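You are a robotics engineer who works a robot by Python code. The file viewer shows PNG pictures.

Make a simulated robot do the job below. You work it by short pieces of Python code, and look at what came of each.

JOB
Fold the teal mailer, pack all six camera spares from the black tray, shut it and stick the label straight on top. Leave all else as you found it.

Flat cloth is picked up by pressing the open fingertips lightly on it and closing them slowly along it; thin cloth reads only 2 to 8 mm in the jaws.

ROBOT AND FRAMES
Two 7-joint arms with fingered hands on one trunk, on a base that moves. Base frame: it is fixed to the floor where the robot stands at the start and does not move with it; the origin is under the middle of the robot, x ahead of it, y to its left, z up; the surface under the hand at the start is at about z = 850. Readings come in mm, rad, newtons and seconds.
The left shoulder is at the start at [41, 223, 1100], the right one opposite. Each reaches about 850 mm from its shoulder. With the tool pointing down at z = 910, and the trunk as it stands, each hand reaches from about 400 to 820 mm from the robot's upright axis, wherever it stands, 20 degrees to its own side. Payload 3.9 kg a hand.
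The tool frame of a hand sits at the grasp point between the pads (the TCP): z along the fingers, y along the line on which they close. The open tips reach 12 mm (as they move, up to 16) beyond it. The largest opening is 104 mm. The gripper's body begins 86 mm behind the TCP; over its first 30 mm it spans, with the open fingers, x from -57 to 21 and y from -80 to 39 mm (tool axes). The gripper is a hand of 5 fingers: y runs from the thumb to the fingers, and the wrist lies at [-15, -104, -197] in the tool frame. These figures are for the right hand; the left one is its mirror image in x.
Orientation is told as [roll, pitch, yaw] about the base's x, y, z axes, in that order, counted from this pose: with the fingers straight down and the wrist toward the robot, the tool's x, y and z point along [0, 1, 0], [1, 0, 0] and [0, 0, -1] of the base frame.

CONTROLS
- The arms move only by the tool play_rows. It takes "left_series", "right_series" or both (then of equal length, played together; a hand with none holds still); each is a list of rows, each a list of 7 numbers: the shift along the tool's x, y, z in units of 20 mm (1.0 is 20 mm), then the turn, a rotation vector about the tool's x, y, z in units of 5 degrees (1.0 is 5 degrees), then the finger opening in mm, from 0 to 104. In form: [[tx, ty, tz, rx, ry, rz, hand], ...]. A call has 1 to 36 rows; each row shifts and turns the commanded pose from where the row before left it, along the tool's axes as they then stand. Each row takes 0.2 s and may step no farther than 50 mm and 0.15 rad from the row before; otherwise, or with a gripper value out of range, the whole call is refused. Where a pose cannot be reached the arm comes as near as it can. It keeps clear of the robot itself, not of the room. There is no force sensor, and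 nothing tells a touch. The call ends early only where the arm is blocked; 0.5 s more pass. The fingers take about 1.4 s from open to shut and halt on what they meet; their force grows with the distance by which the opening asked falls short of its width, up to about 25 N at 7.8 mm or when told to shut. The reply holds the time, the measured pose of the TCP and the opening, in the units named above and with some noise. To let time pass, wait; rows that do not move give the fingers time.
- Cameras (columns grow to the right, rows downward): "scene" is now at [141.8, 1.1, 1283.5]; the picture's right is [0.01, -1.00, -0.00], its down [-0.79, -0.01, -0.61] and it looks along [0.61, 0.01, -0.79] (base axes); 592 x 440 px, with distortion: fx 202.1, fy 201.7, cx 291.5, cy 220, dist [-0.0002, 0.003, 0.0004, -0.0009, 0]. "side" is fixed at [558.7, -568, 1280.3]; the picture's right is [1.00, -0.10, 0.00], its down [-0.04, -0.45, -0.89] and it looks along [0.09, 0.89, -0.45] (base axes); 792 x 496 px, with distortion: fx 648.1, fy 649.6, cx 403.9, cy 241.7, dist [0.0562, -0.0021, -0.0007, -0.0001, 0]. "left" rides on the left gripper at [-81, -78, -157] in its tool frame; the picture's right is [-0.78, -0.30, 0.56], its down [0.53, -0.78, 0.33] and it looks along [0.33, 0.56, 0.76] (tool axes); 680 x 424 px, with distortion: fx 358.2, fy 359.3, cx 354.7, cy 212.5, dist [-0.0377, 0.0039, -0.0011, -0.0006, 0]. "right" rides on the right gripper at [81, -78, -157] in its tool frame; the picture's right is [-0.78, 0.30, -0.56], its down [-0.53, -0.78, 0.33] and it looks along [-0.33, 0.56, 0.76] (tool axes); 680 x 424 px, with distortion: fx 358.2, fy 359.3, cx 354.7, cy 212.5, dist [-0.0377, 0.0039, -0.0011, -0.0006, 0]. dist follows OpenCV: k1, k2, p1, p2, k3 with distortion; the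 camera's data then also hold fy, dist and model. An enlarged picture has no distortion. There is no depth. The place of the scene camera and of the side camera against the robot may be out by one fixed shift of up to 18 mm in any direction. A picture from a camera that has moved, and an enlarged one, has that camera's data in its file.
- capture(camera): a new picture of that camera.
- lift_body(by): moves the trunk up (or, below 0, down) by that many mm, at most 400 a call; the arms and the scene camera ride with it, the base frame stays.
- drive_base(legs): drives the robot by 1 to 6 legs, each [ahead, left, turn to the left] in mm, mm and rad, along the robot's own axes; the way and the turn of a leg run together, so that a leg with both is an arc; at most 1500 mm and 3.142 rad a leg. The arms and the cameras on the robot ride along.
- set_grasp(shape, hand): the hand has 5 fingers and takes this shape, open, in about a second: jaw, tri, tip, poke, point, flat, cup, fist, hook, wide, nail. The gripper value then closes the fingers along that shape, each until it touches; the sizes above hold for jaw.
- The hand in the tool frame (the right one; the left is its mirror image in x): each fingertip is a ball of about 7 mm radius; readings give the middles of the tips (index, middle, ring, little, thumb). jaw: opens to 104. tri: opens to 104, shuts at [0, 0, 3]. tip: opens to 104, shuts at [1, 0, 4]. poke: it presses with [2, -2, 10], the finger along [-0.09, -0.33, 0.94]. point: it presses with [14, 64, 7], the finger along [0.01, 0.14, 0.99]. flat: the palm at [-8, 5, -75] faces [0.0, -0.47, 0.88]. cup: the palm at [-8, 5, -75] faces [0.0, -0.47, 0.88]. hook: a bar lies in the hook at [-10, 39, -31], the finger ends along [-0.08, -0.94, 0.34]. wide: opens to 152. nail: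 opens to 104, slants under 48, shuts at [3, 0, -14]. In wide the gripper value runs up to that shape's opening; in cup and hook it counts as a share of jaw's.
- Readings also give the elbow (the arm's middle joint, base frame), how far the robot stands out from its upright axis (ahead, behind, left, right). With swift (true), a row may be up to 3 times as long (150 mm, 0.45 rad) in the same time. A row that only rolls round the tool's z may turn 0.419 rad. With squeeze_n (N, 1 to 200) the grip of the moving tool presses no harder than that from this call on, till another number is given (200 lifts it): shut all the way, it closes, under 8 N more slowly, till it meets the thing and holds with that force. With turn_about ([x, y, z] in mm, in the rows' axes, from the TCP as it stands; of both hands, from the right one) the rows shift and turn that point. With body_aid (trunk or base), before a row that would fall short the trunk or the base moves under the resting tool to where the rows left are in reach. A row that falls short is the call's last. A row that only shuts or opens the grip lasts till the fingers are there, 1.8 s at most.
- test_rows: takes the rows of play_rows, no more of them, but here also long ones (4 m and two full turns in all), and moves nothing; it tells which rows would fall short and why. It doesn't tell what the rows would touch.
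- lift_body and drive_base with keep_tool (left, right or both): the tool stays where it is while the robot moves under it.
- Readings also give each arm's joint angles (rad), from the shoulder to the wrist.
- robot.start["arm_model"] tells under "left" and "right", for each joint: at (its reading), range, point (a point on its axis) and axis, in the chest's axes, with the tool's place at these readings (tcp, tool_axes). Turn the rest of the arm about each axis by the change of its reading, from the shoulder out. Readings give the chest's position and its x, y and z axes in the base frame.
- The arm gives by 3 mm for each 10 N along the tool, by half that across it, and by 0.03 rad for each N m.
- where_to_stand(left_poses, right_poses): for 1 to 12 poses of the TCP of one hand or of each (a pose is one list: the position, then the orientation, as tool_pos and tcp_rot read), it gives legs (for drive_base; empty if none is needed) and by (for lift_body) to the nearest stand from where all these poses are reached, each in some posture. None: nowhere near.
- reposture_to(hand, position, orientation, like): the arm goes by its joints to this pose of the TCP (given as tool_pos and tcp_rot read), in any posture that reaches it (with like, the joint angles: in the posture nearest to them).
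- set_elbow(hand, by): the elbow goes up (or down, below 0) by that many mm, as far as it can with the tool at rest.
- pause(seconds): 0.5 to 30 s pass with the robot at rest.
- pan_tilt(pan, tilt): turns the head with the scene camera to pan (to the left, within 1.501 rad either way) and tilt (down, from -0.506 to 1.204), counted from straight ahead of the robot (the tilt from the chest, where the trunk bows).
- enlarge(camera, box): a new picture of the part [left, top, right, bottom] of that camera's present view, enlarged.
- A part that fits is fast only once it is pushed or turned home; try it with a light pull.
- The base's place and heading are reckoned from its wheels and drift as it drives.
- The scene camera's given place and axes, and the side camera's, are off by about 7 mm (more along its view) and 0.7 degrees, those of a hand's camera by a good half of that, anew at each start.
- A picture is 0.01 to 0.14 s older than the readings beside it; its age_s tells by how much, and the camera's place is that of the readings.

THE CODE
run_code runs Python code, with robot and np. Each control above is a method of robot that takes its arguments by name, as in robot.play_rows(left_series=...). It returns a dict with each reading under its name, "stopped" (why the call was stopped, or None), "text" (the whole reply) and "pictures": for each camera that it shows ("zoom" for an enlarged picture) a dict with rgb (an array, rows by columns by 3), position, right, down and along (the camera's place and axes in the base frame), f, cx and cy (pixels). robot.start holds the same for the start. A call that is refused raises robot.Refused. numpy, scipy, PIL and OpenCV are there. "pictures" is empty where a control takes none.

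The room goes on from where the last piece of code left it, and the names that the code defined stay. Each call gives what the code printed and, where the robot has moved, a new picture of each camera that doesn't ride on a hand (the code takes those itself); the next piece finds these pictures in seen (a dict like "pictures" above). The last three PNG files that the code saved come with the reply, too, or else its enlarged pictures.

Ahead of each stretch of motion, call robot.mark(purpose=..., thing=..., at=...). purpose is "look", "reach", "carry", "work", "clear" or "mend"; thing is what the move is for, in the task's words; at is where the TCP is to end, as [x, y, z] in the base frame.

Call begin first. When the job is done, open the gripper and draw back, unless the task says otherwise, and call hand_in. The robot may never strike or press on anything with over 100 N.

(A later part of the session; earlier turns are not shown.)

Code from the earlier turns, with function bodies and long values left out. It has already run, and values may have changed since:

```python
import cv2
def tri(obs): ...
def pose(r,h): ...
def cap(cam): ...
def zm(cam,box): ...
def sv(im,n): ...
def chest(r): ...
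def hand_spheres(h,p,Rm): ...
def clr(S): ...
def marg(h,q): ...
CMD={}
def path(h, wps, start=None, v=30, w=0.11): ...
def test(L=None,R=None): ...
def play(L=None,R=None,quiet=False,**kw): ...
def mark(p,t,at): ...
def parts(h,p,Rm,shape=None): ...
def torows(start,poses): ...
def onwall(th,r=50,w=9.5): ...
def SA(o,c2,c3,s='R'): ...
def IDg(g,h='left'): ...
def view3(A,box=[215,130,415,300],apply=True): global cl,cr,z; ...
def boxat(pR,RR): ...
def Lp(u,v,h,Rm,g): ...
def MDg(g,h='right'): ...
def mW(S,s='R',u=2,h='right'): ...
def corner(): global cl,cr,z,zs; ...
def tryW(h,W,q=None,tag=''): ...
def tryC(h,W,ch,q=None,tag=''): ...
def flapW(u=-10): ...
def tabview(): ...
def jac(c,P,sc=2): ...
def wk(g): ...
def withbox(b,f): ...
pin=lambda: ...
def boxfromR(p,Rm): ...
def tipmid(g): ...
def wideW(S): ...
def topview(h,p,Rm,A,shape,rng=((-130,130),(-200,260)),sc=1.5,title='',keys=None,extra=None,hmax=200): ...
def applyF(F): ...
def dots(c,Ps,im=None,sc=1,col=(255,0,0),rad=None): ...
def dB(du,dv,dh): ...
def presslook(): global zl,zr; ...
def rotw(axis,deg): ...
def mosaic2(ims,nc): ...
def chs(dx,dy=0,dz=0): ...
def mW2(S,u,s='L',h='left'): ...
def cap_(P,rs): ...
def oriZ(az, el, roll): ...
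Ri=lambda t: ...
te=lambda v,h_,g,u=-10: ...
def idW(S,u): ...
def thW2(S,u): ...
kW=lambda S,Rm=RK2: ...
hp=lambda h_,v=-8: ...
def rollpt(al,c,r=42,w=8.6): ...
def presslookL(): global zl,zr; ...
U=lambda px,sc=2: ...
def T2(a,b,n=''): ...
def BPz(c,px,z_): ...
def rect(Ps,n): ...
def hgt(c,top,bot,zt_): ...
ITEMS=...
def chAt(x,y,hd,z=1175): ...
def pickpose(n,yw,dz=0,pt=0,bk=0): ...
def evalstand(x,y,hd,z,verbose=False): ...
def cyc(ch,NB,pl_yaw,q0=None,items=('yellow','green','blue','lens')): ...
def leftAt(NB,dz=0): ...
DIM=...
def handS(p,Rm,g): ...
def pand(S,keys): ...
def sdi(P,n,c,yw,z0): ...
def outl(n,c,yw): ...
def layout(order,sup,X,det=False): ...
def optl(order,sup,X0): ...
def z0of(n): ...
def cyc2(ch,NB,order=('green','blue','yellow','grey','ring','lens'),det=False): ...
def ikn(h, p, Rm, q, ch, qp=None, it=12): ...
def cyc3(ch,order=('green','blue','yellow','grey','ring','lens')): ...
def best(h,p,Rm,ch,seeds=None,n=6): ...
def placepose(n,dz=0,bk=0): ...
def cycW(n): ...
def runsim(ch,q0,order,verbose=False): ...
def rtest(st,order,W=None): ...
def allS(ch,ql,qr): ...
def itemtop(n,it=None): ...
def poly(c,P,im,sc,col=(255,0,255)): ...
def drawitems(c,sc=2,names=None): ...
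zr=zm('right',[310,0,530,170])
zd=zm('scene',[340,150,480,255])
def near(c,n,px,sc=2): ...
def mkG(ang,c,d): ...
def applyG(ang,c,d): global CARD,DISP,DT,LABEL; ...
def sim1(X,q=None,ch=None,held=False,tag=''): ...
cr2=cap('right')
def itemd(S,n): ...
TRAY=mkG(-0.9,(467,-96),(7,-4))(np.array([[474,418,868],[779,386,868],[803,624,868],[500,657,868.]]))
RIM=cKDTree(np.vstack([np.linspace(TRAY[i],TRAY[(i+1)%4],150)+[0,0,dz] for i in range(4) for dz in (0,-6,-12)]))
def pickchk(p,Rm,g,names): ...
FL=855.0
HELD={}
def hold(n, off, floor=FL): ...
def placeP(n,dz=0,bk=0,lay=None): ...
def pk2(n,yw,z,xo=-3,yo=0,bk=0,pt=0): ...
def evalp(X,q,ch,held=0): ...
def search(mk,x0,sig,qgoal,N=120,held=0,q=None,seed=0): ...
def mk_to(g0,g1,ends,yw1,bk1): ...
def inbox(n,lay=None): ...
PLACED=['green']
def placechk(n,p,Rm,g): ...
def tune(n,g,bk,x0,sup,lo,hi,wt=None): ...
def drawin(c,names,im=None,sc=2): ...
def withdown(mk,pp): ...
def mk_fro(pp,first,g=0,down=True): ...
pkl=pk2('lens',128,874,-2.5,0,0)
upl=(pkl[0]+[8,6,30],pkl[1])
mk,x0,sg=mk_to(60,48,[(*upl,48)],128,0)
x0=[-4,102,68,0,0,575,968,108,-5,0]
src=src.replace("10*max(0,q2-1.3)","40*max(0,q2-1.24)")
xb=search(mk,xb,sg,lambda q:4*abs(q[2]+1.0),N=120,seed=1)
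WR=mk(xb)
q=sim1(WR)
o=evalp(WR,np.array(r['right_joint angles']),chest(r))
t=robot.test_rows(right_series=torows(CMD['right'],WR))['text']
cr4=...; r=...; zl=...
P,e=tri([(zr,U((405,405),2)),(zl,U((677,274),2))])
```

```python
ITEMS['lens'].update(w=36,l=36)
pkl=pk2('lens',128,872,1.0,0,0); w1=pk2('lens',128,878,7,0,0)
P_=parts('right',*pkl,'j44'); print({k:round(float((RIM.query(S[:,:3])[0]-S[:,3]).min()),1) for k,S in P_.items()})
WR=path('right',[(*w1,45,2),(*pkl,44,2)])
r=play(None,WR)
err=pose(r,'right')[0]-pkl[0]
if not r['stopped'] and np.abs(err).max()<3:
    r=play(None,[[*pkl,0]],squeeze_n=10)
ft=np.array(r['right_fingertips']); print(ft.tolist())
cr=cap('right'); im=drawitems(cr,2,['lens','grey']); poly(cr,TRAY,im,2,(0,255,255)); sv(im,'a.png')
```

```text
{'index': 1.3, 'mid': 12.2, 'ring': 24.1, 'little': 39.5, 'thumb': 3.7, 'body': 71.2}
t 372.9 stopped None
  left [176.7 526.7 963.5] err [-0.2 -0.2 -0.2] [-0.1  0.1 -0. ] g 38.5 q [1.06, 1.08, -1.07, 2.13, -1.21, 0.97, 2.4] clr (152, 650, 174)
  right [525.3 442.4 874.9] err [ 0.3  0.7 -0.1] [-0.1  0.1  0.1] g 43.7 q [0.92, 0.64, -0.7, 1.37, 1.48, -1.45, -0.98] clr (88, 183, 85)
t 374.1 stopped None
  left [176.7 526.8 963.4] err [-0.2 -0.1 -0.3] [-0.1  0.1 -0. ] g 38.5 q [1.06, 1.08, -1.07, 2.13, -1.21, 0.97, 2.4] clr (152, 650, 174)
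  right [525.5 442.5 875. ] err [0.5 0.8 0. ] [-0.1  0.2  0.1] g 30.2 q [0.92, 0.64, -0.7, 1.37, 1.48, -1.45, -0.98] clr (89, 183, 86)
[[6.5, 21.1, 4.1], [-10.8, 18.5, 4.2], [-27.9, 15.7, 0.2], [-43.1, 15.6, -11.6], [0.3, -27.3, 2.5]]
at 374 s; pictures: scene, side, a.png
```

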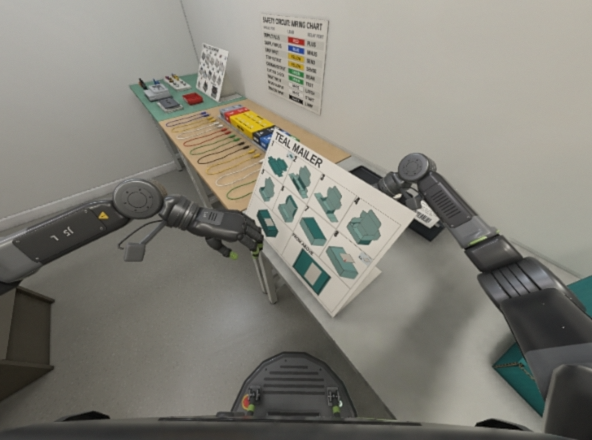

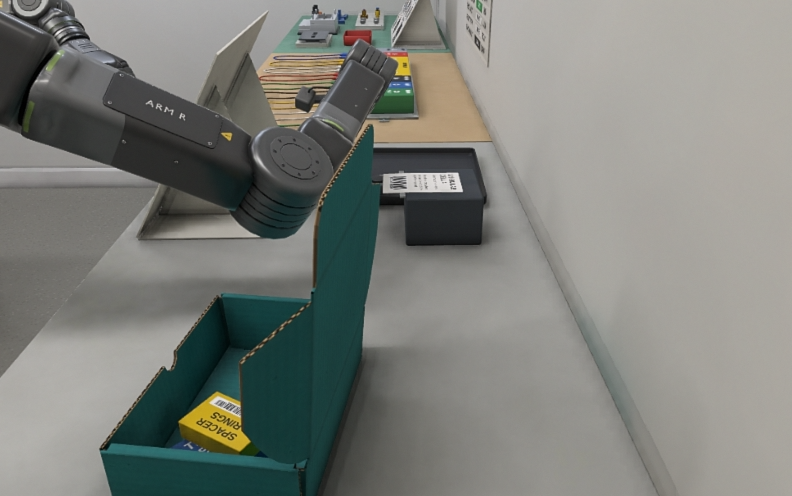

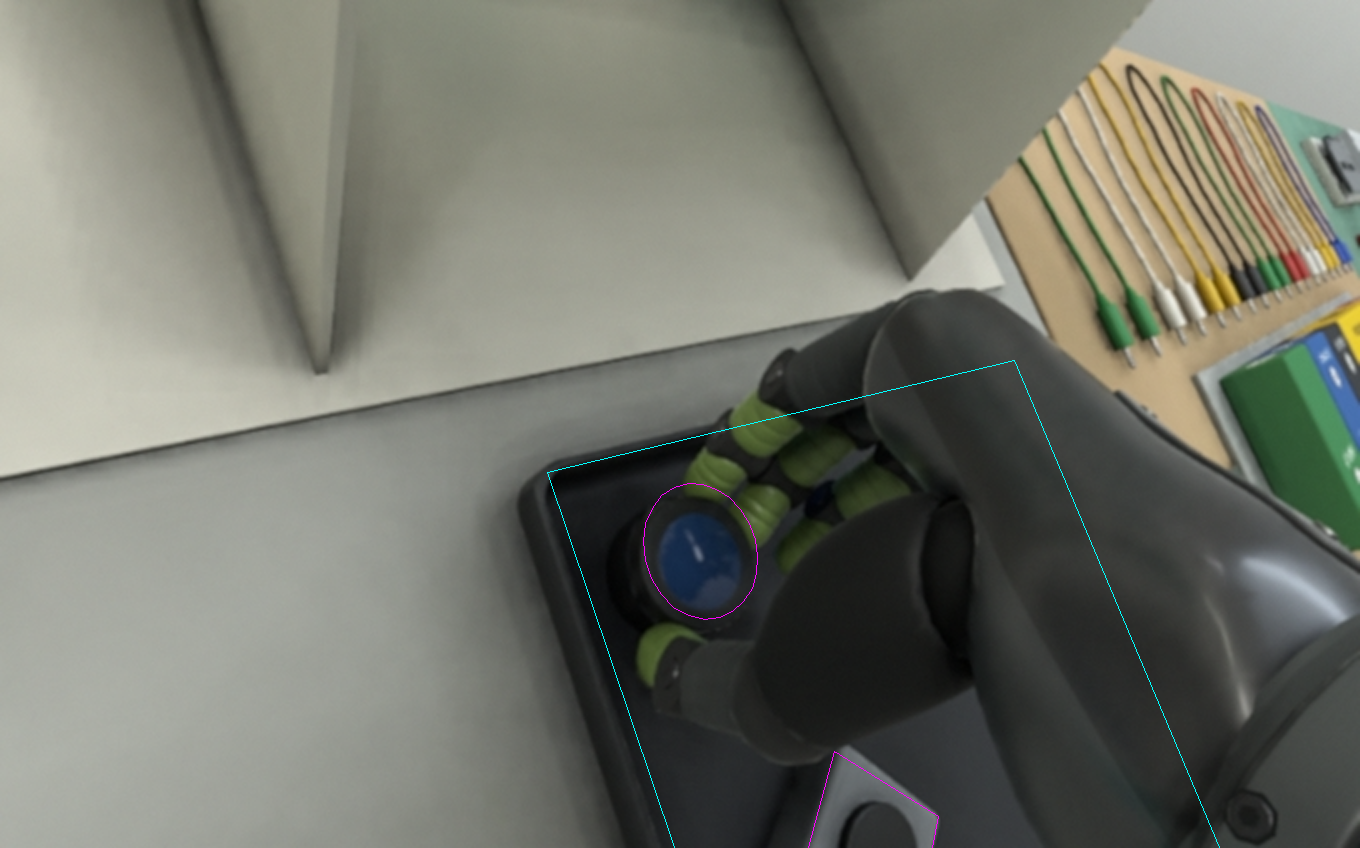

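```python
p,Rm=pose(r,'right'); HELD.update(n='lens',off=np.array([-0.5,-2.2,p[2]-FL])); DIM['lens']=(36,36,22,1,17)
pp=tune('lens',47,0,[-42,48,90],None,[-46,20,65],[-35,65,105])
p,Rm,_=CMD['right']
mk,x0,sg=mk_fro(pp,[(p+[4,3,32],Rm,0,2)],down=False)
x0=[-22,108,76,0,0,545,960,98,-12,-6]
xb=search(mk,x0,sg,lambda q:25*max(0,0.3-marg('right',q).min()),held=36); WR=mk(xb)
WR2=path('right',[(*pp,0,3.5)],start=WR[-1])
q=sim1([[w[0],w[1],36] for w in WR+WR2]); test(None,WR+WR2)
print([(round(w[0][1]),round(w[0][2])) for w in WR+WR2])
```

```text
lens (-42.4, 41.6, 102.8, None) [436.9 -49.8 872.5] {'green': 8.4, 'blue': 19.7, 'yellow': 5.3, 'ext': [[-60.0, 24.0], [-25.0, 59.0]], 'base': 9.4, 'front': 10.4, 'iL': 5.1}
[-23.0, 117.0, 94.0, 3.0, -6.0, 551.0, 958.0, 98.0, -29.0, -18.0] {'s': 18.46, 'm': 0.24, 'card': 78.0, 'box': 29.0, 'disp': 36.0, 'tab': 89.0, 'dq': 0.22, 'q2': 1.18, 'q': [-0.91, 0.55, 1.45, 2.16, 1.85, -1.76, -1.03]}
 rows 25 marg (0.24, 3, 16) card (78, 4) box (8, 'iL', 24) disp 53 table 68 err 0 dq 0.22 elbow [ 163. -207.  989.] [-0.86  0.45  1.25  2.11  1.68 -1.67 -1.19]
every row is in reach
right fingertips at the last pose, as now bent (base frame): [[430.0, -29.0, 869.0], [447.0, -32.0, 869.0], [464.0, -35.0, 873.0], [479.0, -34.0, 885.0], [436.0, -77.0, 870.0]]
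[(443, 887), (445, 903), (443, 913), (436, 922), (424, 931), (407, 940), (387, 947), (366, 952), (344, 956), (322, 959), (295, 961), (264, 962), (229, 964), (192, 965), (154, 966), (115, 967), (78, 967), (44, 968), (8, 963), (-28, 953), (-50, 946), (-50, 930), (-50, 907), (-50, 885), (-50, 872)]
at 374 s; pictures: scene, side
```

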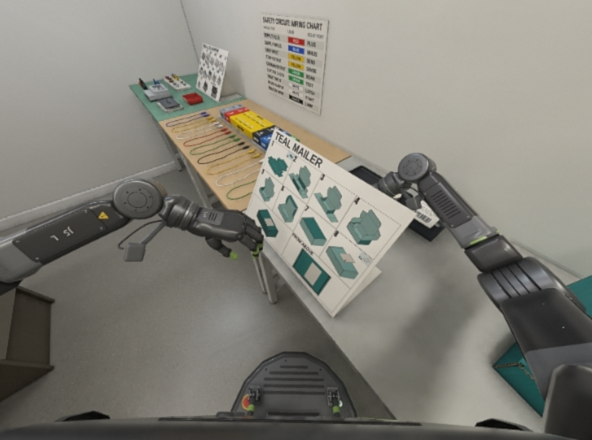

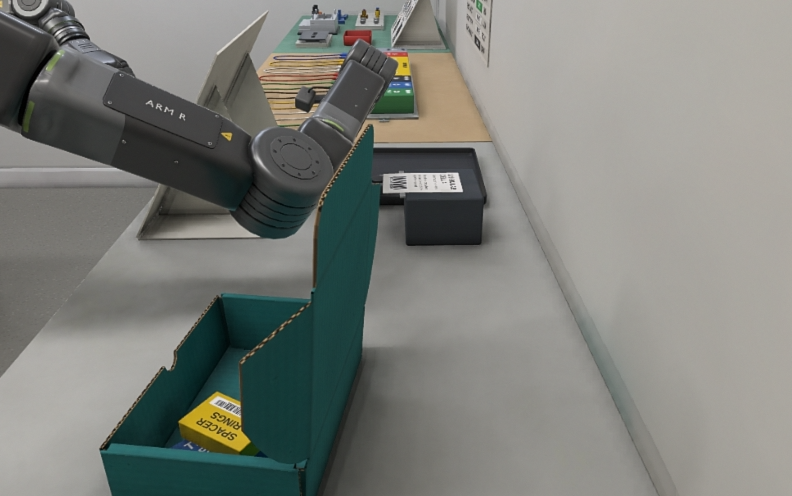

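```python
def lim(mk):
    def m(x):
        x=np.array(x,float); x[[3,4]]=np.clip(x[[3,4]],-5,5); x[8]=np.clip(x[8],-12,8); x[9]=np.clip(x[9],-6,8); return mk(x)
    return m
xb=search(lim(mk),[-22,112,85,0,0,548,960,98,-10,-5],sg,lambda q:25*max(0,0.3-marg('right',q).min()),held=36,N=100); WR=lim(mk)(xb)
WR2=path('right',[(*pp,0,3.5)],start=WR[-1])
q=sim1([[w[0],w[1],36] for w in WR+WR2]); o=evalp(WR,np.array(r['right_joint angles']),chest(r),36)
t=robot.test_rows(right_series=torows(CMD['right'],WR+WR2))['text']; print(t[:40])
if o['q2']<1.36 and o['box']>17 and t.startswith('every row'):
    mark('carry','lens',pp[0]); r=play(None,WR)
    cr=cap('right'); sv(drawin(cr,['green','blue','yellow','lens']),'a.png'); print(r['right_fingertips'])
```

```text
[-37.0, 106.0, 87.0, -4.0, -3.0, 530.0, 957.0, 112.0, -21.0, -16.0] {'s': 10.56, 'm': 0.22, 'card': 76.0, 'box': 22.0, 'disp': 53.0, 'tab': 80.0, 'dq': 0.52, 'q2': 1.33, 'q': [-0.88, 0.55, 1.45, 2.16, 1.84, -1.78, -1.02]}
 rows 20 marg (0.22, 3, 11) card (76, 3) box (8, 'iL', 19) disp 67 table 63 err 0 dq 0.52 elbow [ 164. -203.  984.] [-0.84  0.45  1.26  2.11  1.67 -1.69 -1.19]
every row is in reach
right fingertips a
t 378.7 stopped None
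  left [177.  525.8 964.5] err [ 0.1 -1.1  0.8] [0. 0. 0.] g 38.5 q [1.06, 1.08, -1.07, 2.13, -1.21, 0.97, 2.4] clr (155, 652, 999)
  right [436.4 -50.6 946.7] err [-0.5 -0.8  0.7] [ 0.2 -0.   0.1] g 25.3 q [-0.88, 0.55, 1.45, 2.16, 1.84, -1.78, -1.02] clr (271, 309, 87)
[[6.5, 21.1, 4.1], [-10.4, 17.2, 3.5], [-28.2, 13.1, -0.4], [-42.0, 14.9, -11.2], [-0.3, -24.3, 3.3]]
at 379 s; pictures: scene, side, a.png
```

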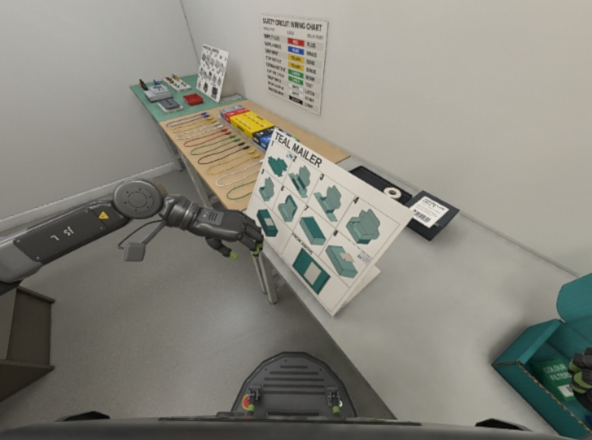

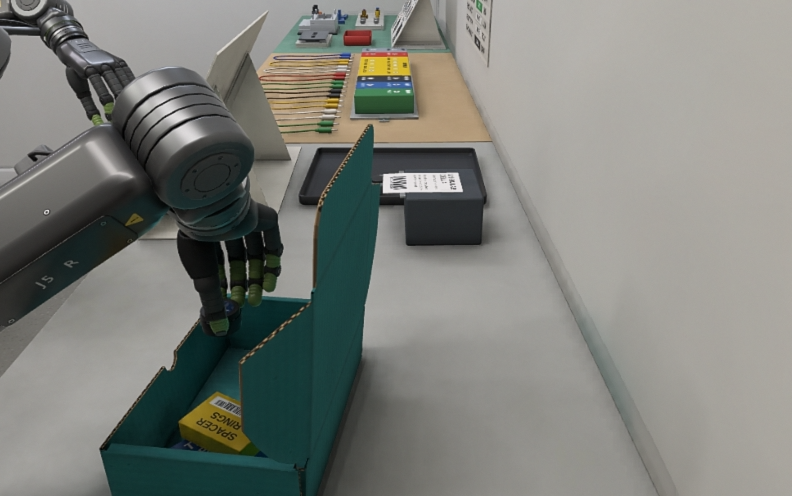

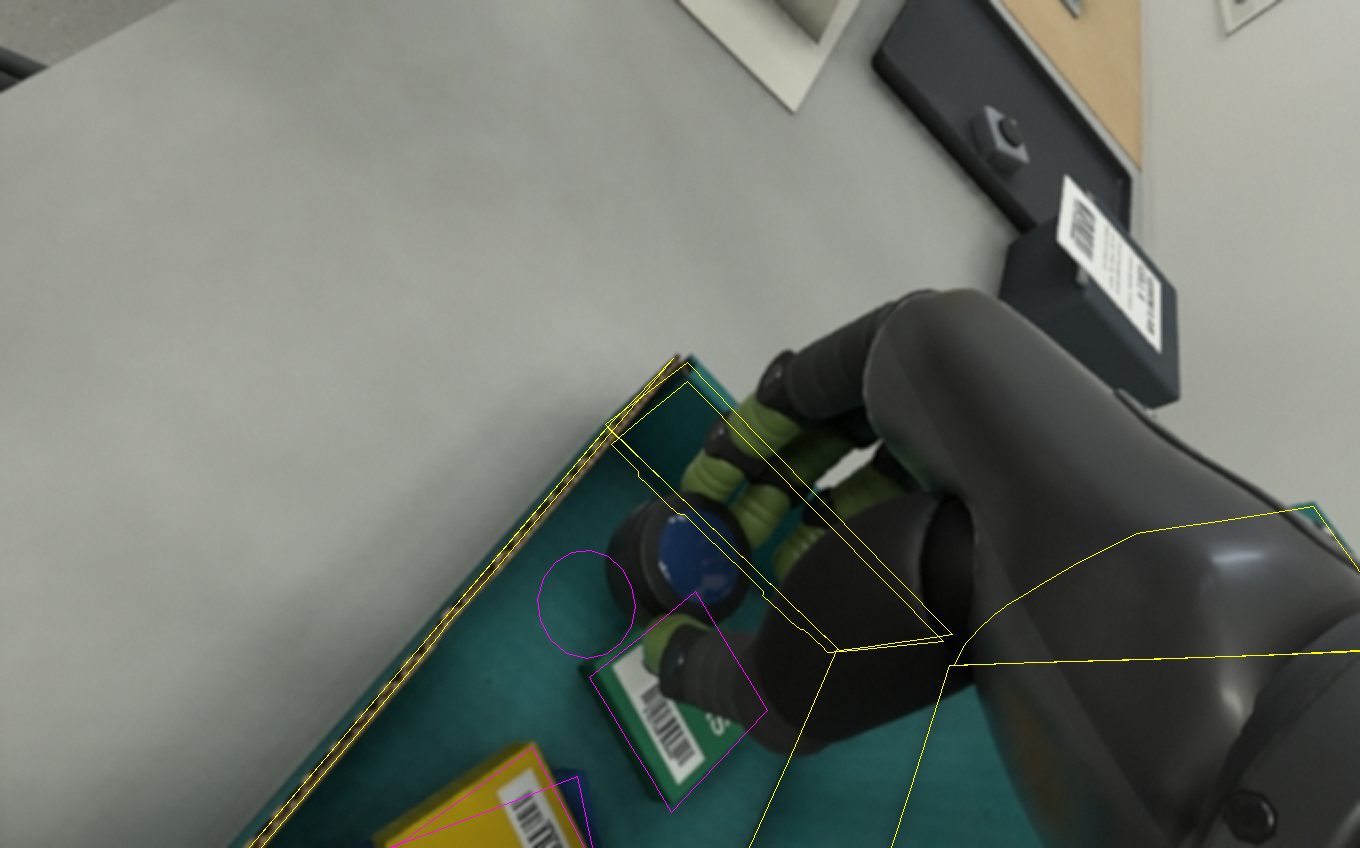

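```python
HELD['off'][:2]=[0.3,-1.0]; pp=placeP('lens',-0.2)
r=play(None,path('right',[(*pp,0,3.6)]))
if not r['stopped']: r=play(None,[[*pp,47]]); PLACED.append('lens')
cr=cap('right'); sv(drawin(cr,['green','blue','yellow','lens']),'a.png')
K=[BPz(cr4,px,873.5) for px in [(750,742),(849,800)]]; print(K,itemtop('grey').round(1))
for yw in (33.6,123.6):
    pkg=pk2('grey',yw,867,-3,0,0); print(yw,pickchk(*pkg,60,['grey','ring']),clr(hand_spheres('right',*pkg)))
pkg=pk2('grey',33.6,867,-3,0,0)
mk,x0,sg=mk_to(47,60,[(pkg[0]+[-2,-6,40],pkg[1],60),(*pkg,60,2.2)],33.6,0)
x0=[-14,104,72,0,0,600,968,55,-6,6]
xb=search(lim(mk),x0,sg,lambda q:4*abs(q[2]+1.0),N=120); WR=lim(mk)(xb); q=sim1(WR); test(None,WR)
print([(round(w[0][0]),round(w[0][1]),round(w[0][2])) for w in WR])
```

```text
t 380.0 stopped None
  left [175.6 526.  964.5] err [-1.3 -0.9  0.8] [0. 0. 0.] g 38.5 q [1.06, 1.08, -1.08, 2.13, -1.21, 0.97, 2.4] clr (154, 652, 999)
  right [436.3 -49.5 876.2] err [-1.4  1.5  4.2] [ 0.3 -0.5  0.2] g 25.2 q [-0.83, 0.45, 1.26, 2.1, 1.67, -1.69, -1.19] clr (270, 313, 62)
t 381.5 stopped None
  left [177.1 525.3 964.7] err [ 0.2 -1.6  1. ] [0. 0. 0.] g 38.5 q [1.06, 1.08, -1.07, 2.13, -1.21, 0.97, 2.4] clr (154, 651, 176)
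  right [437.3 -51.1 873.1] err [-0.4 -0.1  1.1] [ 0.2 -0.2  0. ] g 45.5 q [-0.84, 0.45, 1.26, 2.1, 1.67, -1.69, -1.19] clr (270, 311, 64)
[array([590.783, 454.619, 873.5  ]), array([626.573, 479.203, 873.5  ])] [[627.1 479.  873. ]
 [590.5 454.6 873. ]
 [614.9 418.  873. ]
 [651.5 442.4 873. ]]
33.6 {'grey': 7.7, 'ring': 47.7, 'rim': 14.4, 'disp': 46} (78, 188, 79)
123.6 {'grey': 7.7, 'ring': 78.6, 'rim': 6.0, 'disp': 33} (160, 123, 79)
[-7.0, 103.0, 70.0, -7.0, -3.0, 596.0, 957.0, 58.0, -16.0, 13.0] {'s': 13.49, 'm': 0.22, 'card': 44.0, 'box': 25.0, 'disp': 27.0, 'tab': 72.0, 'dq': 0.41, 'q2': 1.31, 'q': [0.85, 0.59, -0.71, 1.53, 0.47, -1.39, 0.77]}
 rows 22 marg (0.22, 3, 6) card (44, 16) box (10, 'iL', 0) disp 27 table 69 err 0 dq 0.41 elbow [470.  96. 993.] [ 0.85  0.59 -0.71  1.53  0.47 -1.39  0.77]
every row is in reach
right fingertips at the last pose, as now bent (base frame): [[642.0, 473.0, 867.0], [651.0, 457.0, 867.0], [662.0, 445.0, 871.0], [671.0, 433.0, 883.0], [593.0, 433.0, 868.0]]
[(438, -51, 892), (438, -51, 916), (436, -48, 940), (440, -40, 948), (459, -16, 952), (483, 16, 954), (500, 46, 955), (515, 79, 955), (530, 114, 956), (543, 151, 956), (556, 189, 956), (568, 227, 957), (579, 264, 957), (588, 299, 957), (596, 330, 957), (602, 361, 953), (608, 394, 944), (613, 422, 931), (616, 441, 917), (618, 447, 902), (619, 450, 883), (619, 451, 870)]
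at 382 s; pictures: scene, side, a.png
```

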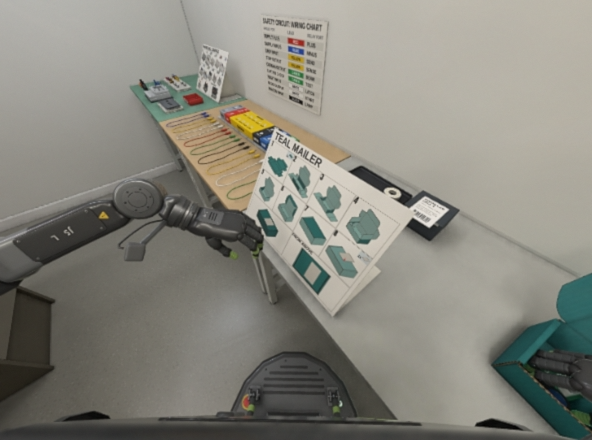

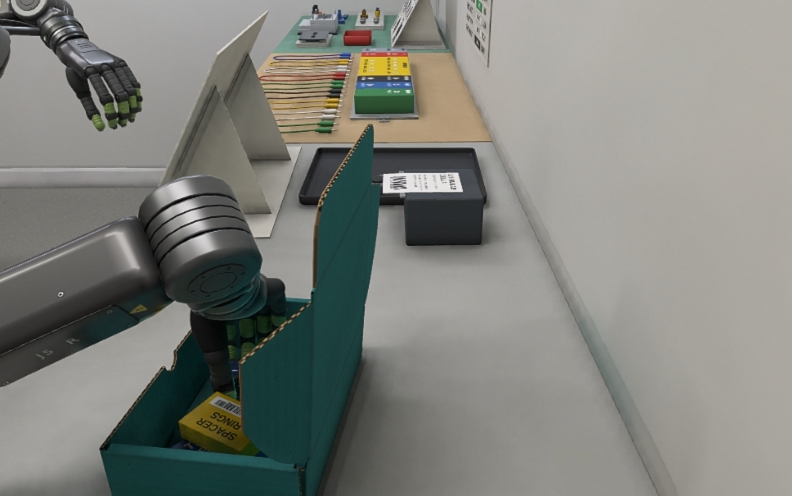

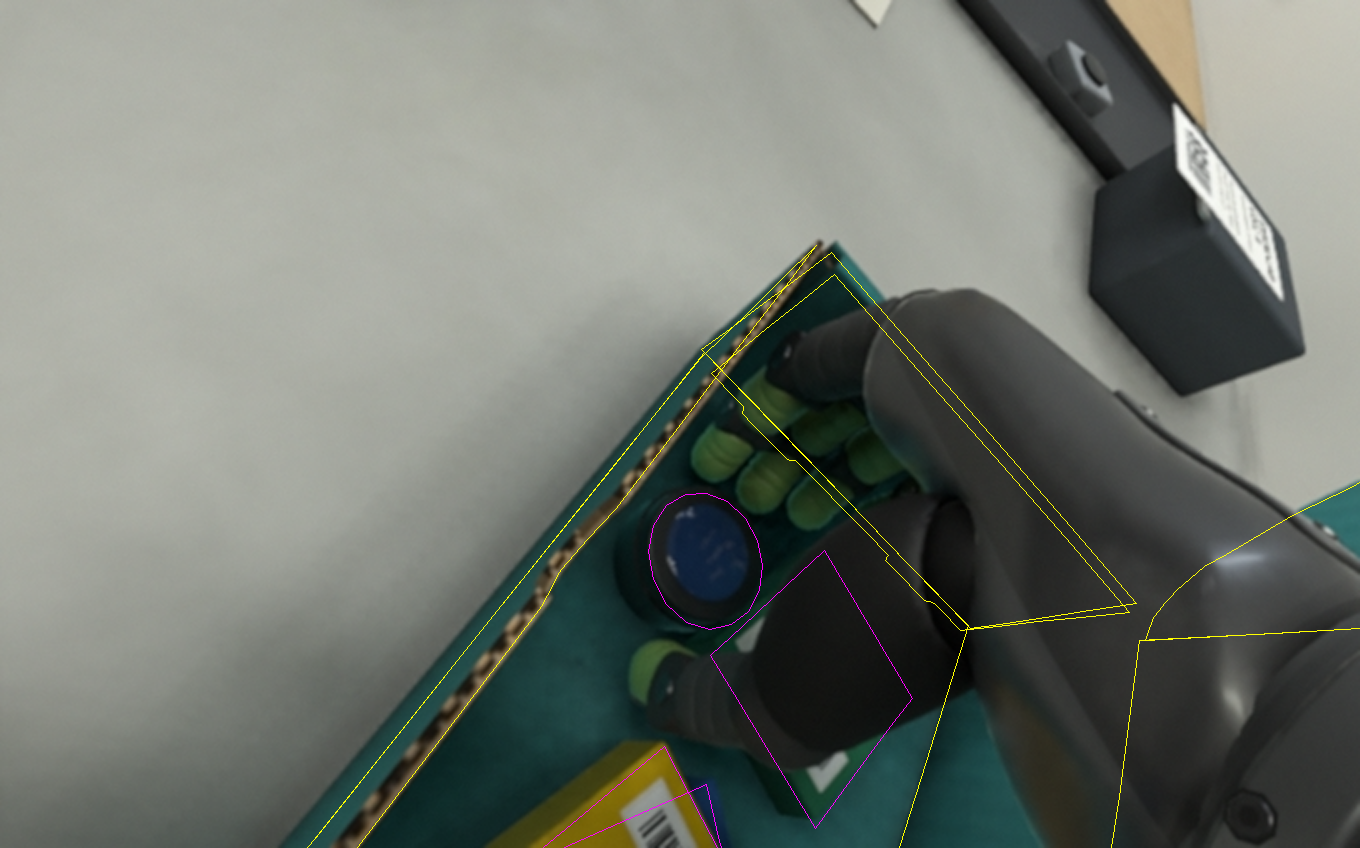

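```python
mark('reach','grey camera module',pkg[0])
r=play(None,WR)
if not r['stopped']: r=play(None,[[*pkg,0]],squeeze_n=10)
ft=np.array(r['right_fingertips']); print(ft.tolist())
cr=cap('right'); sv(drawitems(cr,2,['grey','ring']),'a.png')
p,Rm=pose(r,'right'); yo=(ft[:2,1].mean()-7+ft[4,1]+8)/2
o=(np.array([*ITEMS['grey']['c'],FL])-p)@Rm; o[1]=yo; HELD.update(n='grey',off=o); print(o)
pp=tune('grey',58,0,[9,42,75],'green',[0,32,60],[16,50,95],wt=lambda x:0.08*np.hypot(x[0]-9,x[1]-42)+0.03*abs(x[2]-72))
pp=placeP('grey',1.0,0)
p,Rm,_=CMD['right']
mk,x0,sg=mk_fro(pp,[(p+[-2,-4,38],Rm,0,2)])
x0=[-7,106,68,0,0,598,966,58,-8,7]
xb=search(lim(mk),x0,sg,lambda q:25*max(0,0.3-marg('right',q).min()),held=44,N=100); WR=lim(mk)(xb)
q=sim1([[w[0],w[1],44] for w in WR]); test(None,WR)
print([(round(w[0][1]),round(w[0][2])) for w in WR])
```

```text
t 387.3 stopped None
  left [177.  527.5 963.9] err [0.1 0.6 0.2] [-0.1  0.1 -0. ] g 38.5 q [1.06, 1.08, -1.07, 2.13, -1.21, 0.97, 2.4] clr (152, 650, 174)
  right [619.5 450.5 872.2] err [ 0.2 -0.5  2.2] [ 0.1  0.  -0.1] g 60.3 q [0.83, 0.59, -0.67, 1.56, 0.46, -1.42, 0.76] clr (64, 188, 69)
t 388.6 stopped None
  left [177.1 527.6 963.9] err [0.2 0.7 0.2] [-0.1  0.1 -0. ] g 38.5 q [1.06, 1.08, -1.07, 2.13, -1.21, 0.97, 2.4] clr (152, 650, 175)
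  right [619.4 450.6 871.9] err [ 0.1 -0.4  1.9] [-0.1 -0.1 -0. ] g 38.4 q [0.83, 0.59, -0.67, 1.56, 0.46, -1.42, 0.75] clr (64, 188, 69)
[[6.7, 26.9, 3.0], [-11.4, 26.7, 4.5], [-27.3, 21.9, 0.3], [-42.8, 23.2, -12.3], [0.6, -28.4, 2.8]]
[-2.601 -0.3   16.905]
grey (9.8, 40.3, 81.5, 'green') [485.6 -64.1 885.1] {'green': 7.9, 'blue': 9.5, 'yellow': 14.6, 'lens': 32.5, 'ext': [[-15.0, 15.0], [35.0, 65.0]], 'back': 13.9, 'lid': 14.1, 'iL': 10.2}
[-12.0, 105.0, 74.0, 4.0, -2.0, 589.0, 987.0, 60.0, -8.0, 6.0] {'s': 8.14, 'm': 0.19, 'card': 44.0, 'box': 20.0, 'disp': 19.0, 'tab': 50.0, 'dq': 0.38, 'q2': 1.31, 'q': [-0.65, 0.44, 1.34, 2.06, 1.49, -1.71, -0.9]}
 rows 22 marg (0.19, 3, 13) card (44, 3) box (14, 'lid', 21) disp 40 table 31 err 0 dq 0.38 elbow [ 189. -177.  948.] [-0.65  0.44  1.34  2.06  1.49 -1.71 -0.9 ]
every row is in reach
right fingertips at the last pose, as now bent (base frame): [[489.0, -37.0, 882.0], [504.0, -44.0, 882.0], [519.0, -54.0, 886.0], [533.0, -59.0, 898.0], [473.0, -90.0, 883.0]]
[(450, 883), (448, 902), (442, 920), (423, 941), (396, 962), (365, 979), (335, 987), (306, 987), (275, 985), (243, 982), (209, 978), (174, 974), (139, 969), (103, 964), (67, 960), (32, 956), (-8, 952), (-43, 948), (-61, 935), (-64, 915), (-64, 897), (-64, 886)]
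at 389 s; pictures: scene, side, a.png
```

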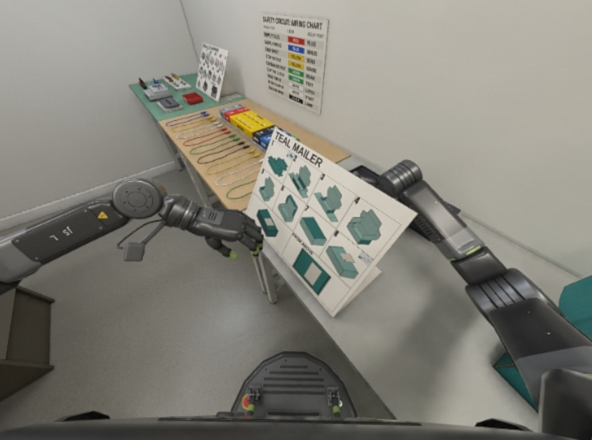

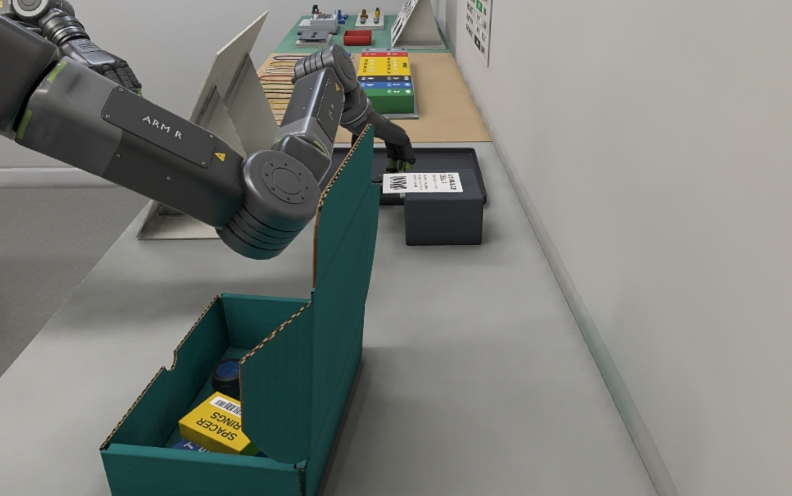

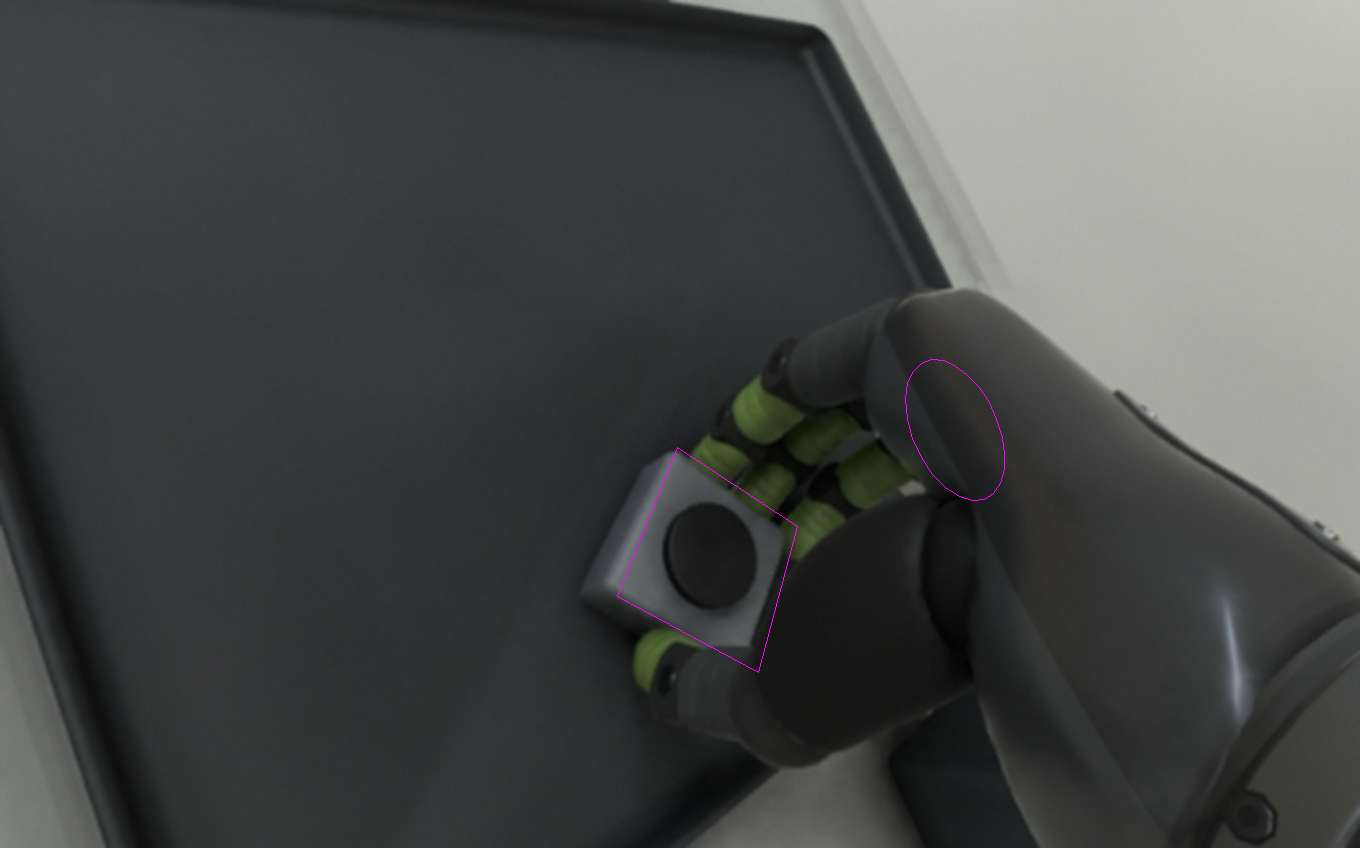

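```python
pp=placeP('grey',0.0,0); WR[-1][0]=pp[0]
mark('carry','grey camera module',pp[0])
r=play(None,WR)
if not r['stopped'] and r['right_grip_width']>30:
    r=play(None,[[*pp,57]]); PLACED.append('grey')
cr=cap('right'); sv(drawin(cr,['green','blue','yellow','lens','grey']),'a.png'); print(r['right_fingertips'])
P,e=tri([(zd,U((448,360),2)),(cr2,U((971,754),2))]); print('ring',P,e,BPz(cr2,(971,754),868),BPz(zd,(448,360),868),ITEMS['ring'])
zz=drawitems(cr2,2,['ring']); sv(cv2.resize(zz[640:848,860:1080],None,fx=4,fy=4),'b.png')
```

```text
t 393.5 stopped None
  left [176.7 525.  964.7] err [-0.2 -1.9  1. ] [0. 0. 0.] g 38.5 q [1.06, 1.08, -1.08, 2.13, -1.21, 0.97, 2.4] clr (154, 651, 175)
  right [483.6 -64.4 886.1] err [-2.  -0.3  1.3] [ 0.1  0.1 -0.1] g 36.9 q [-0.74, 0.46, 1.33, 2.06, 1.53, -1.64, -0.9] clr (269, 283, 46)
t 395.9 stopped None
  left [176.7 525.  964.7] err [-0.2 -1.9  1. ] [0. 0. 0.] g 38.5 q [1.06, 1.08, -1.08, 2.13, -1.21, 0.97, 2.4] clr (154, 651, 175)
  right [483.8 -63.1 884.4] err [-1.8  1.  -0.4] [ 0.1 -0.  -0. ] g 58.0 q [-0.73, 0.46, 1.32, 2.06, 1.53, -1.63, -0.9] clr (270, 283, 45)
[[6.1, 36.3, 5.4], [-10.3, 35.3, 4.5], [-27.4, 35.9, 0.3], [-42.6, 38.8, -11.8], [0.0, -35.5, 2.7]]
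ring [747.78  434.41  873.629] [2.2, 2.2] [750.568 431.854 868.   ] [758.903 436.529 868.   ] {'c': [754.424834407427, 434.1611762825589], 'top': 868, 'w': 58, 'l': 58, 'yaw': None}
at 396 s; pictures: scene, side, a.png, b.png
```

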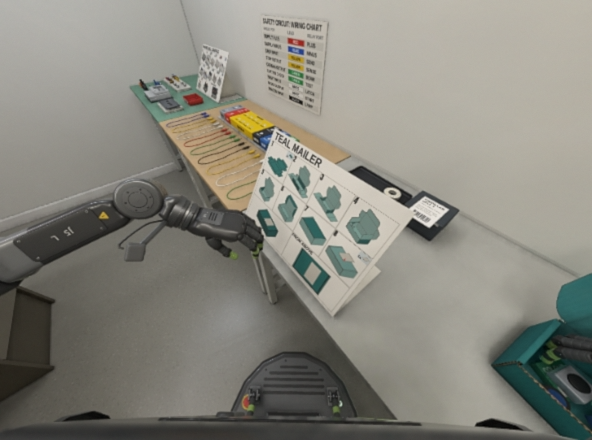

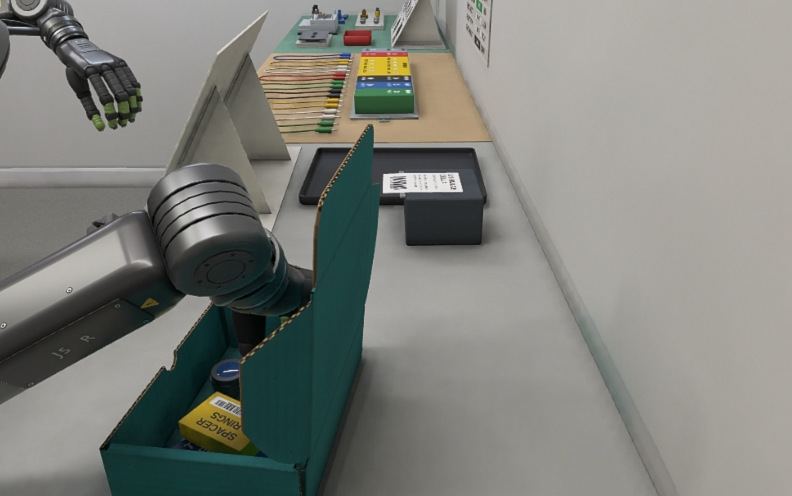

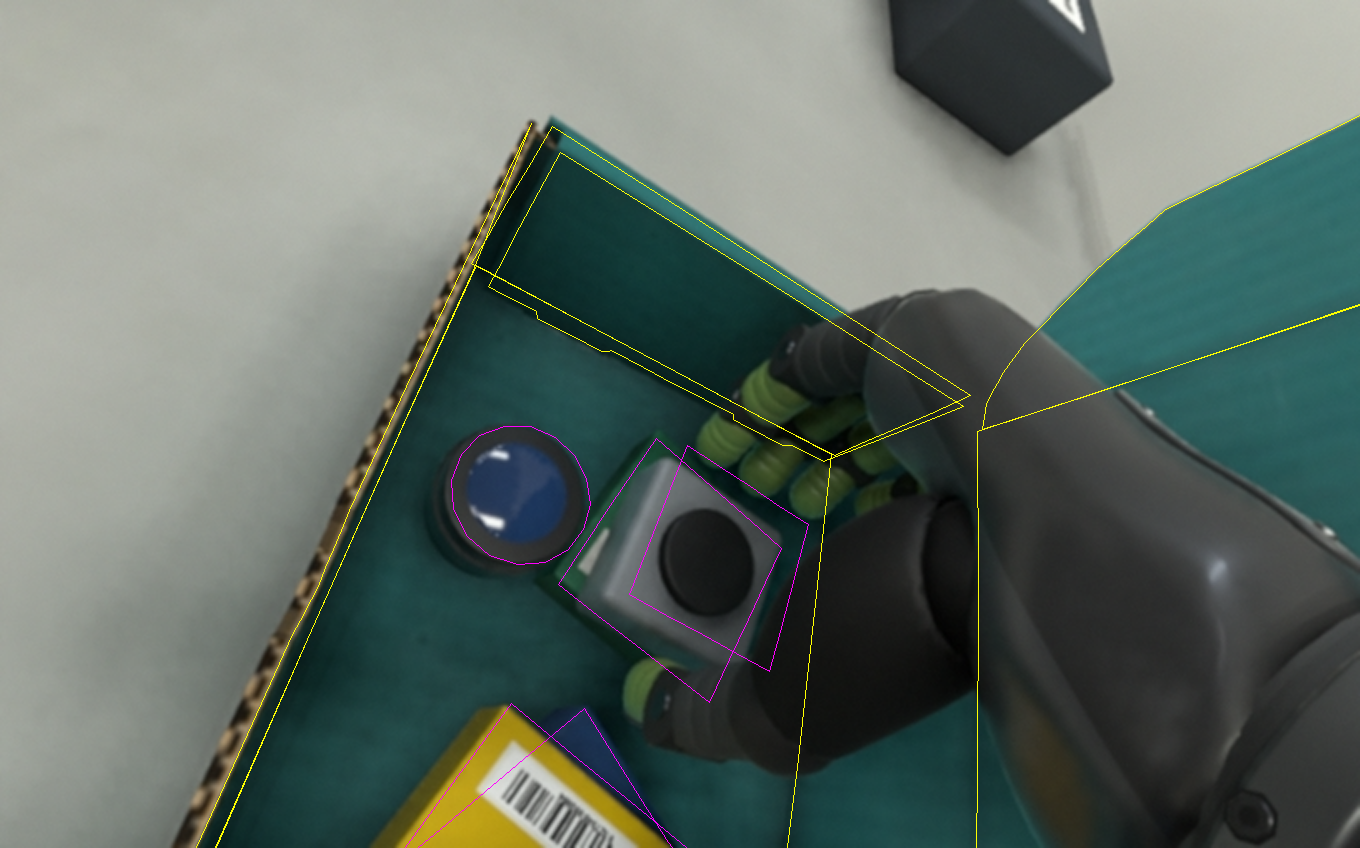

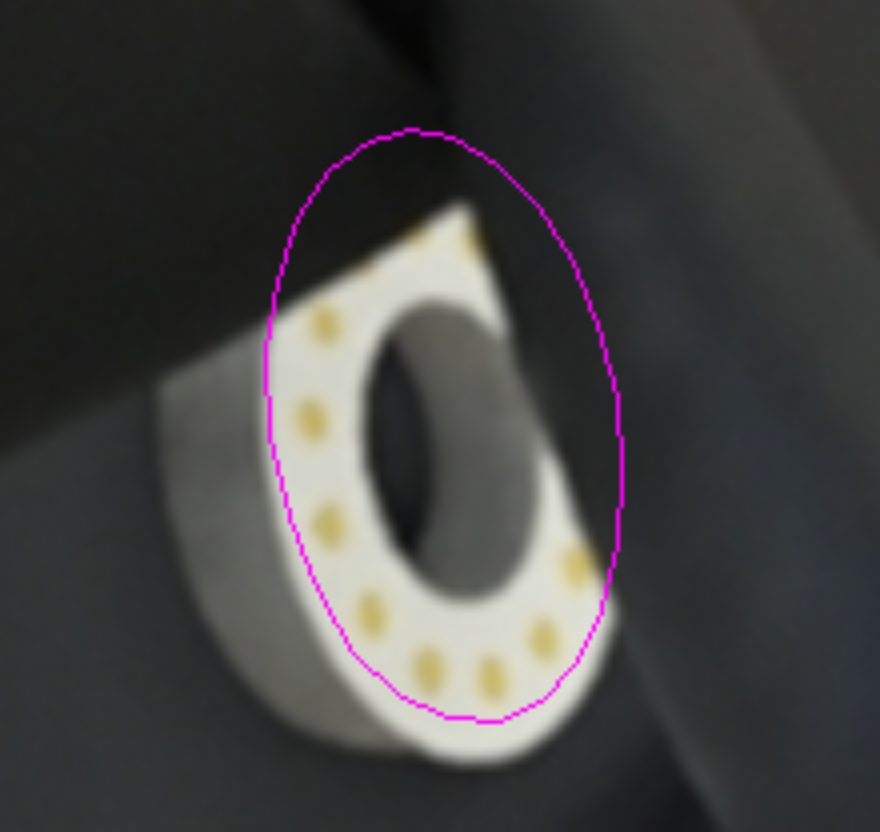

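```python
ITEMS['ring'].update(c=[751.5,432.0],top=869.5)
for yw in (35,45,55,65):
    for xo in (-3,-9):
        pk_=pk2('ring',yw,866,xo,0,0); P_=parts('right',*pk_,'j68')
        print(yw,xo,{k:round(float((RIM.query(S[:,:3])[0]-S[:,3]).min()),1) for k,S in P_.items() if k!='body'},'disp',pickchk(*pk_,68,['ring'])['disp'])
pkr=pk2('ring',55,866,-8,0,0); upr=(pkr[0]+[-6,4,42],pkr[1])
mk,x0,sg=mk_to(57,70,[(pkr[0]+[-50,-20,85],pkr[1],70),(*upr,70)],55,0)
x0=[-5,104,68,0,0,625,972,60,-8,7]
xb=search(lim(mk),x0,sg,lambda q:4*abs(q[2]+1.0),N=120); WR=lim(mk)(xb); q=sim1(WR); test(None,WR)
print([(round(w[0][0]),round(w[0][1]),round(w[0][2])) for w in WR])
```

```text
35 -3 {'index': 16.0, 'mid': 3.6, 'ring': -5.9, 'little': 12.6, 'thumb': 15.4} disp 33
35 -9 {'index': 19.9, 'mid': 7.4, 'ring': -2.5, 'little': 11.2, 'thumb': 19.8} disp 38
45 -3 {'index': 22.2, 'mid': 8.0, 'ring': -4.1, 'little': 12.4, 'thumb': 10.0} disp 26
45 -9 {'index': 26.9, 'mid': 12.4, 'ring': 0.5, 'little': 10.9, 'thumb': 13.7} disp 30
55 -3 {'index': 29.1, 'mid': 13.3, 'ring': -0.4, 'little': 11.6, 'thumb': 5.7} disp 21
55 -9 {'index': 34.4, 'mid': 18.4, 'ring': 4.8, 'little': 10.6, 'thumb': 8.4} disp 24
65 -3 {'index': 36.4, 'mid': 19.6, 'ring': 4.5, 'little': 10.7, 'thumb': 2.5} disp 16
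65 -9 {'index': 42.1, 'mid': 25.2, 'ring': 10.2, 'little': 10.9, 'thumb': 4.2} disp 18
[-5.0, 110.0, 72.0, -11.0, -2.0, 635.0, 970.0, 55.0, -16.0, 0.0] {'s': 14.96, 'm': 0.22, 'card': 62.0, 'box': 22.0, 'disp': 25.0, 'tab': 58.0, 'dq': 0.4, 'q2': 1.28, 'q': [1.1, 0.59, -0.62, 0.98, 0.88, -1.16, -0.06]}
 rows 19 marg (0.22, 3, 6) card (62, 13) box (15, 'iL', 0) disp 25 table 50 err 0 dq 0.4 elbow [ 496.  122. 1050.] [ 1.1   0.59 -0.62  0.98  0.88 -1.16 -0.06]
every row is in reach
right fingertips at the last pose, as now bent (base frame): [[755.0, 473.0, 906.0], [769.0, 463.0, 907.0], [782.0, 454.0, 911.0], [796.0, 446.0, 923.0], [718.0, 410.0, 908.0]]
[(486, -64, 902), (485, -64, 922), (484, -61, 941), (485, -46, 951), (490, -3, 958), (498, 40, 961), (507, 76, 963), (519, 111, 965), (534, 146, 966), (550, 181, 968), (568, 215, 969), (588, 249, 969), (607, 283, 970), (626, 315, 970), (646, 348, 969), (666, 383, 965), (689, 411, 956), (716, 430, 937), (739, 441, 911)]
at 396 s; pictures: scene, side
```

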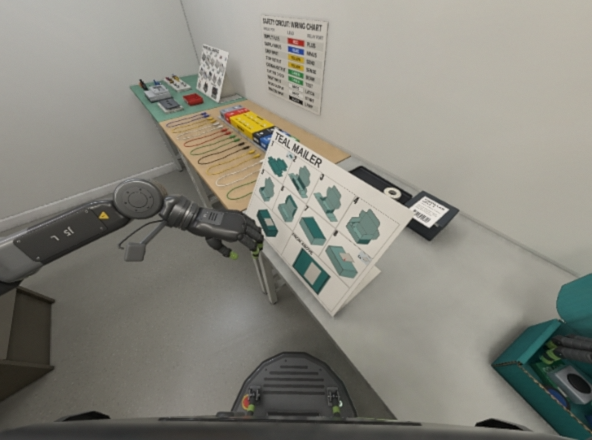

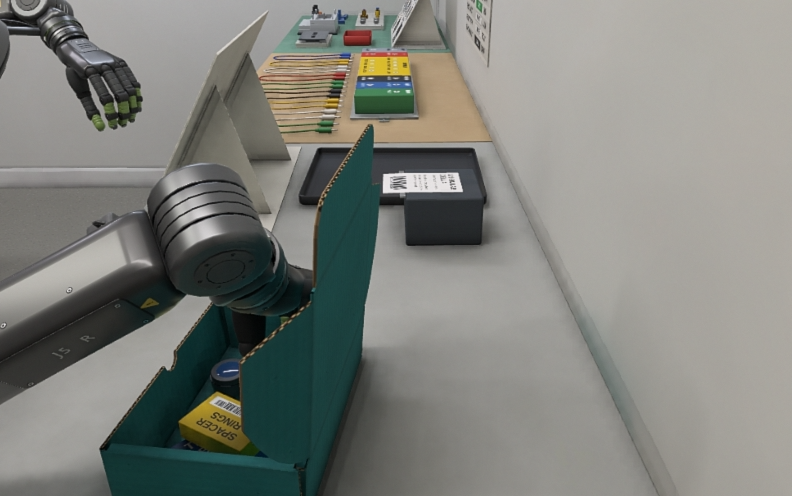

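```python
mark('reach','LED ring',pkr[0]); r=play(None,WR)
cr5=cap('right'); im=drawitems(cr5,2,['ring']); poly(cr5,np.vstack([np.linspace(TRAY[i],TRAY[(i+1)%4],12) for i in (0,1)]),im,2,(0,255,255)); sv(im,'a.png')
zg=zm('right',[230,220,430,380]); sv(drawitems(zg,2,['ring']),'b.png')
```

```text
t 400.4 stopped None
  left [177.4 526.1 963.7] err [ 0.5 -0.8  0. ] [-0.1  0.1 -0. ] g 38.5 q [1.06, 1.08, -1.07, 2.13, -1.21, 0.97, 2.4] clr (154, 651, 175)
  right [739.3 440.5 910.5] err [ 0.4 -0.1 -0.5] [ 0.  -0.1 -0.2] g 72.5 q [1.07, 0.59, -0.57, 1.02, 0.85, -1.19, -0.06] clr (141, 62, 123)
at 400 s; pictures: scene, side, a.png, b.png
```

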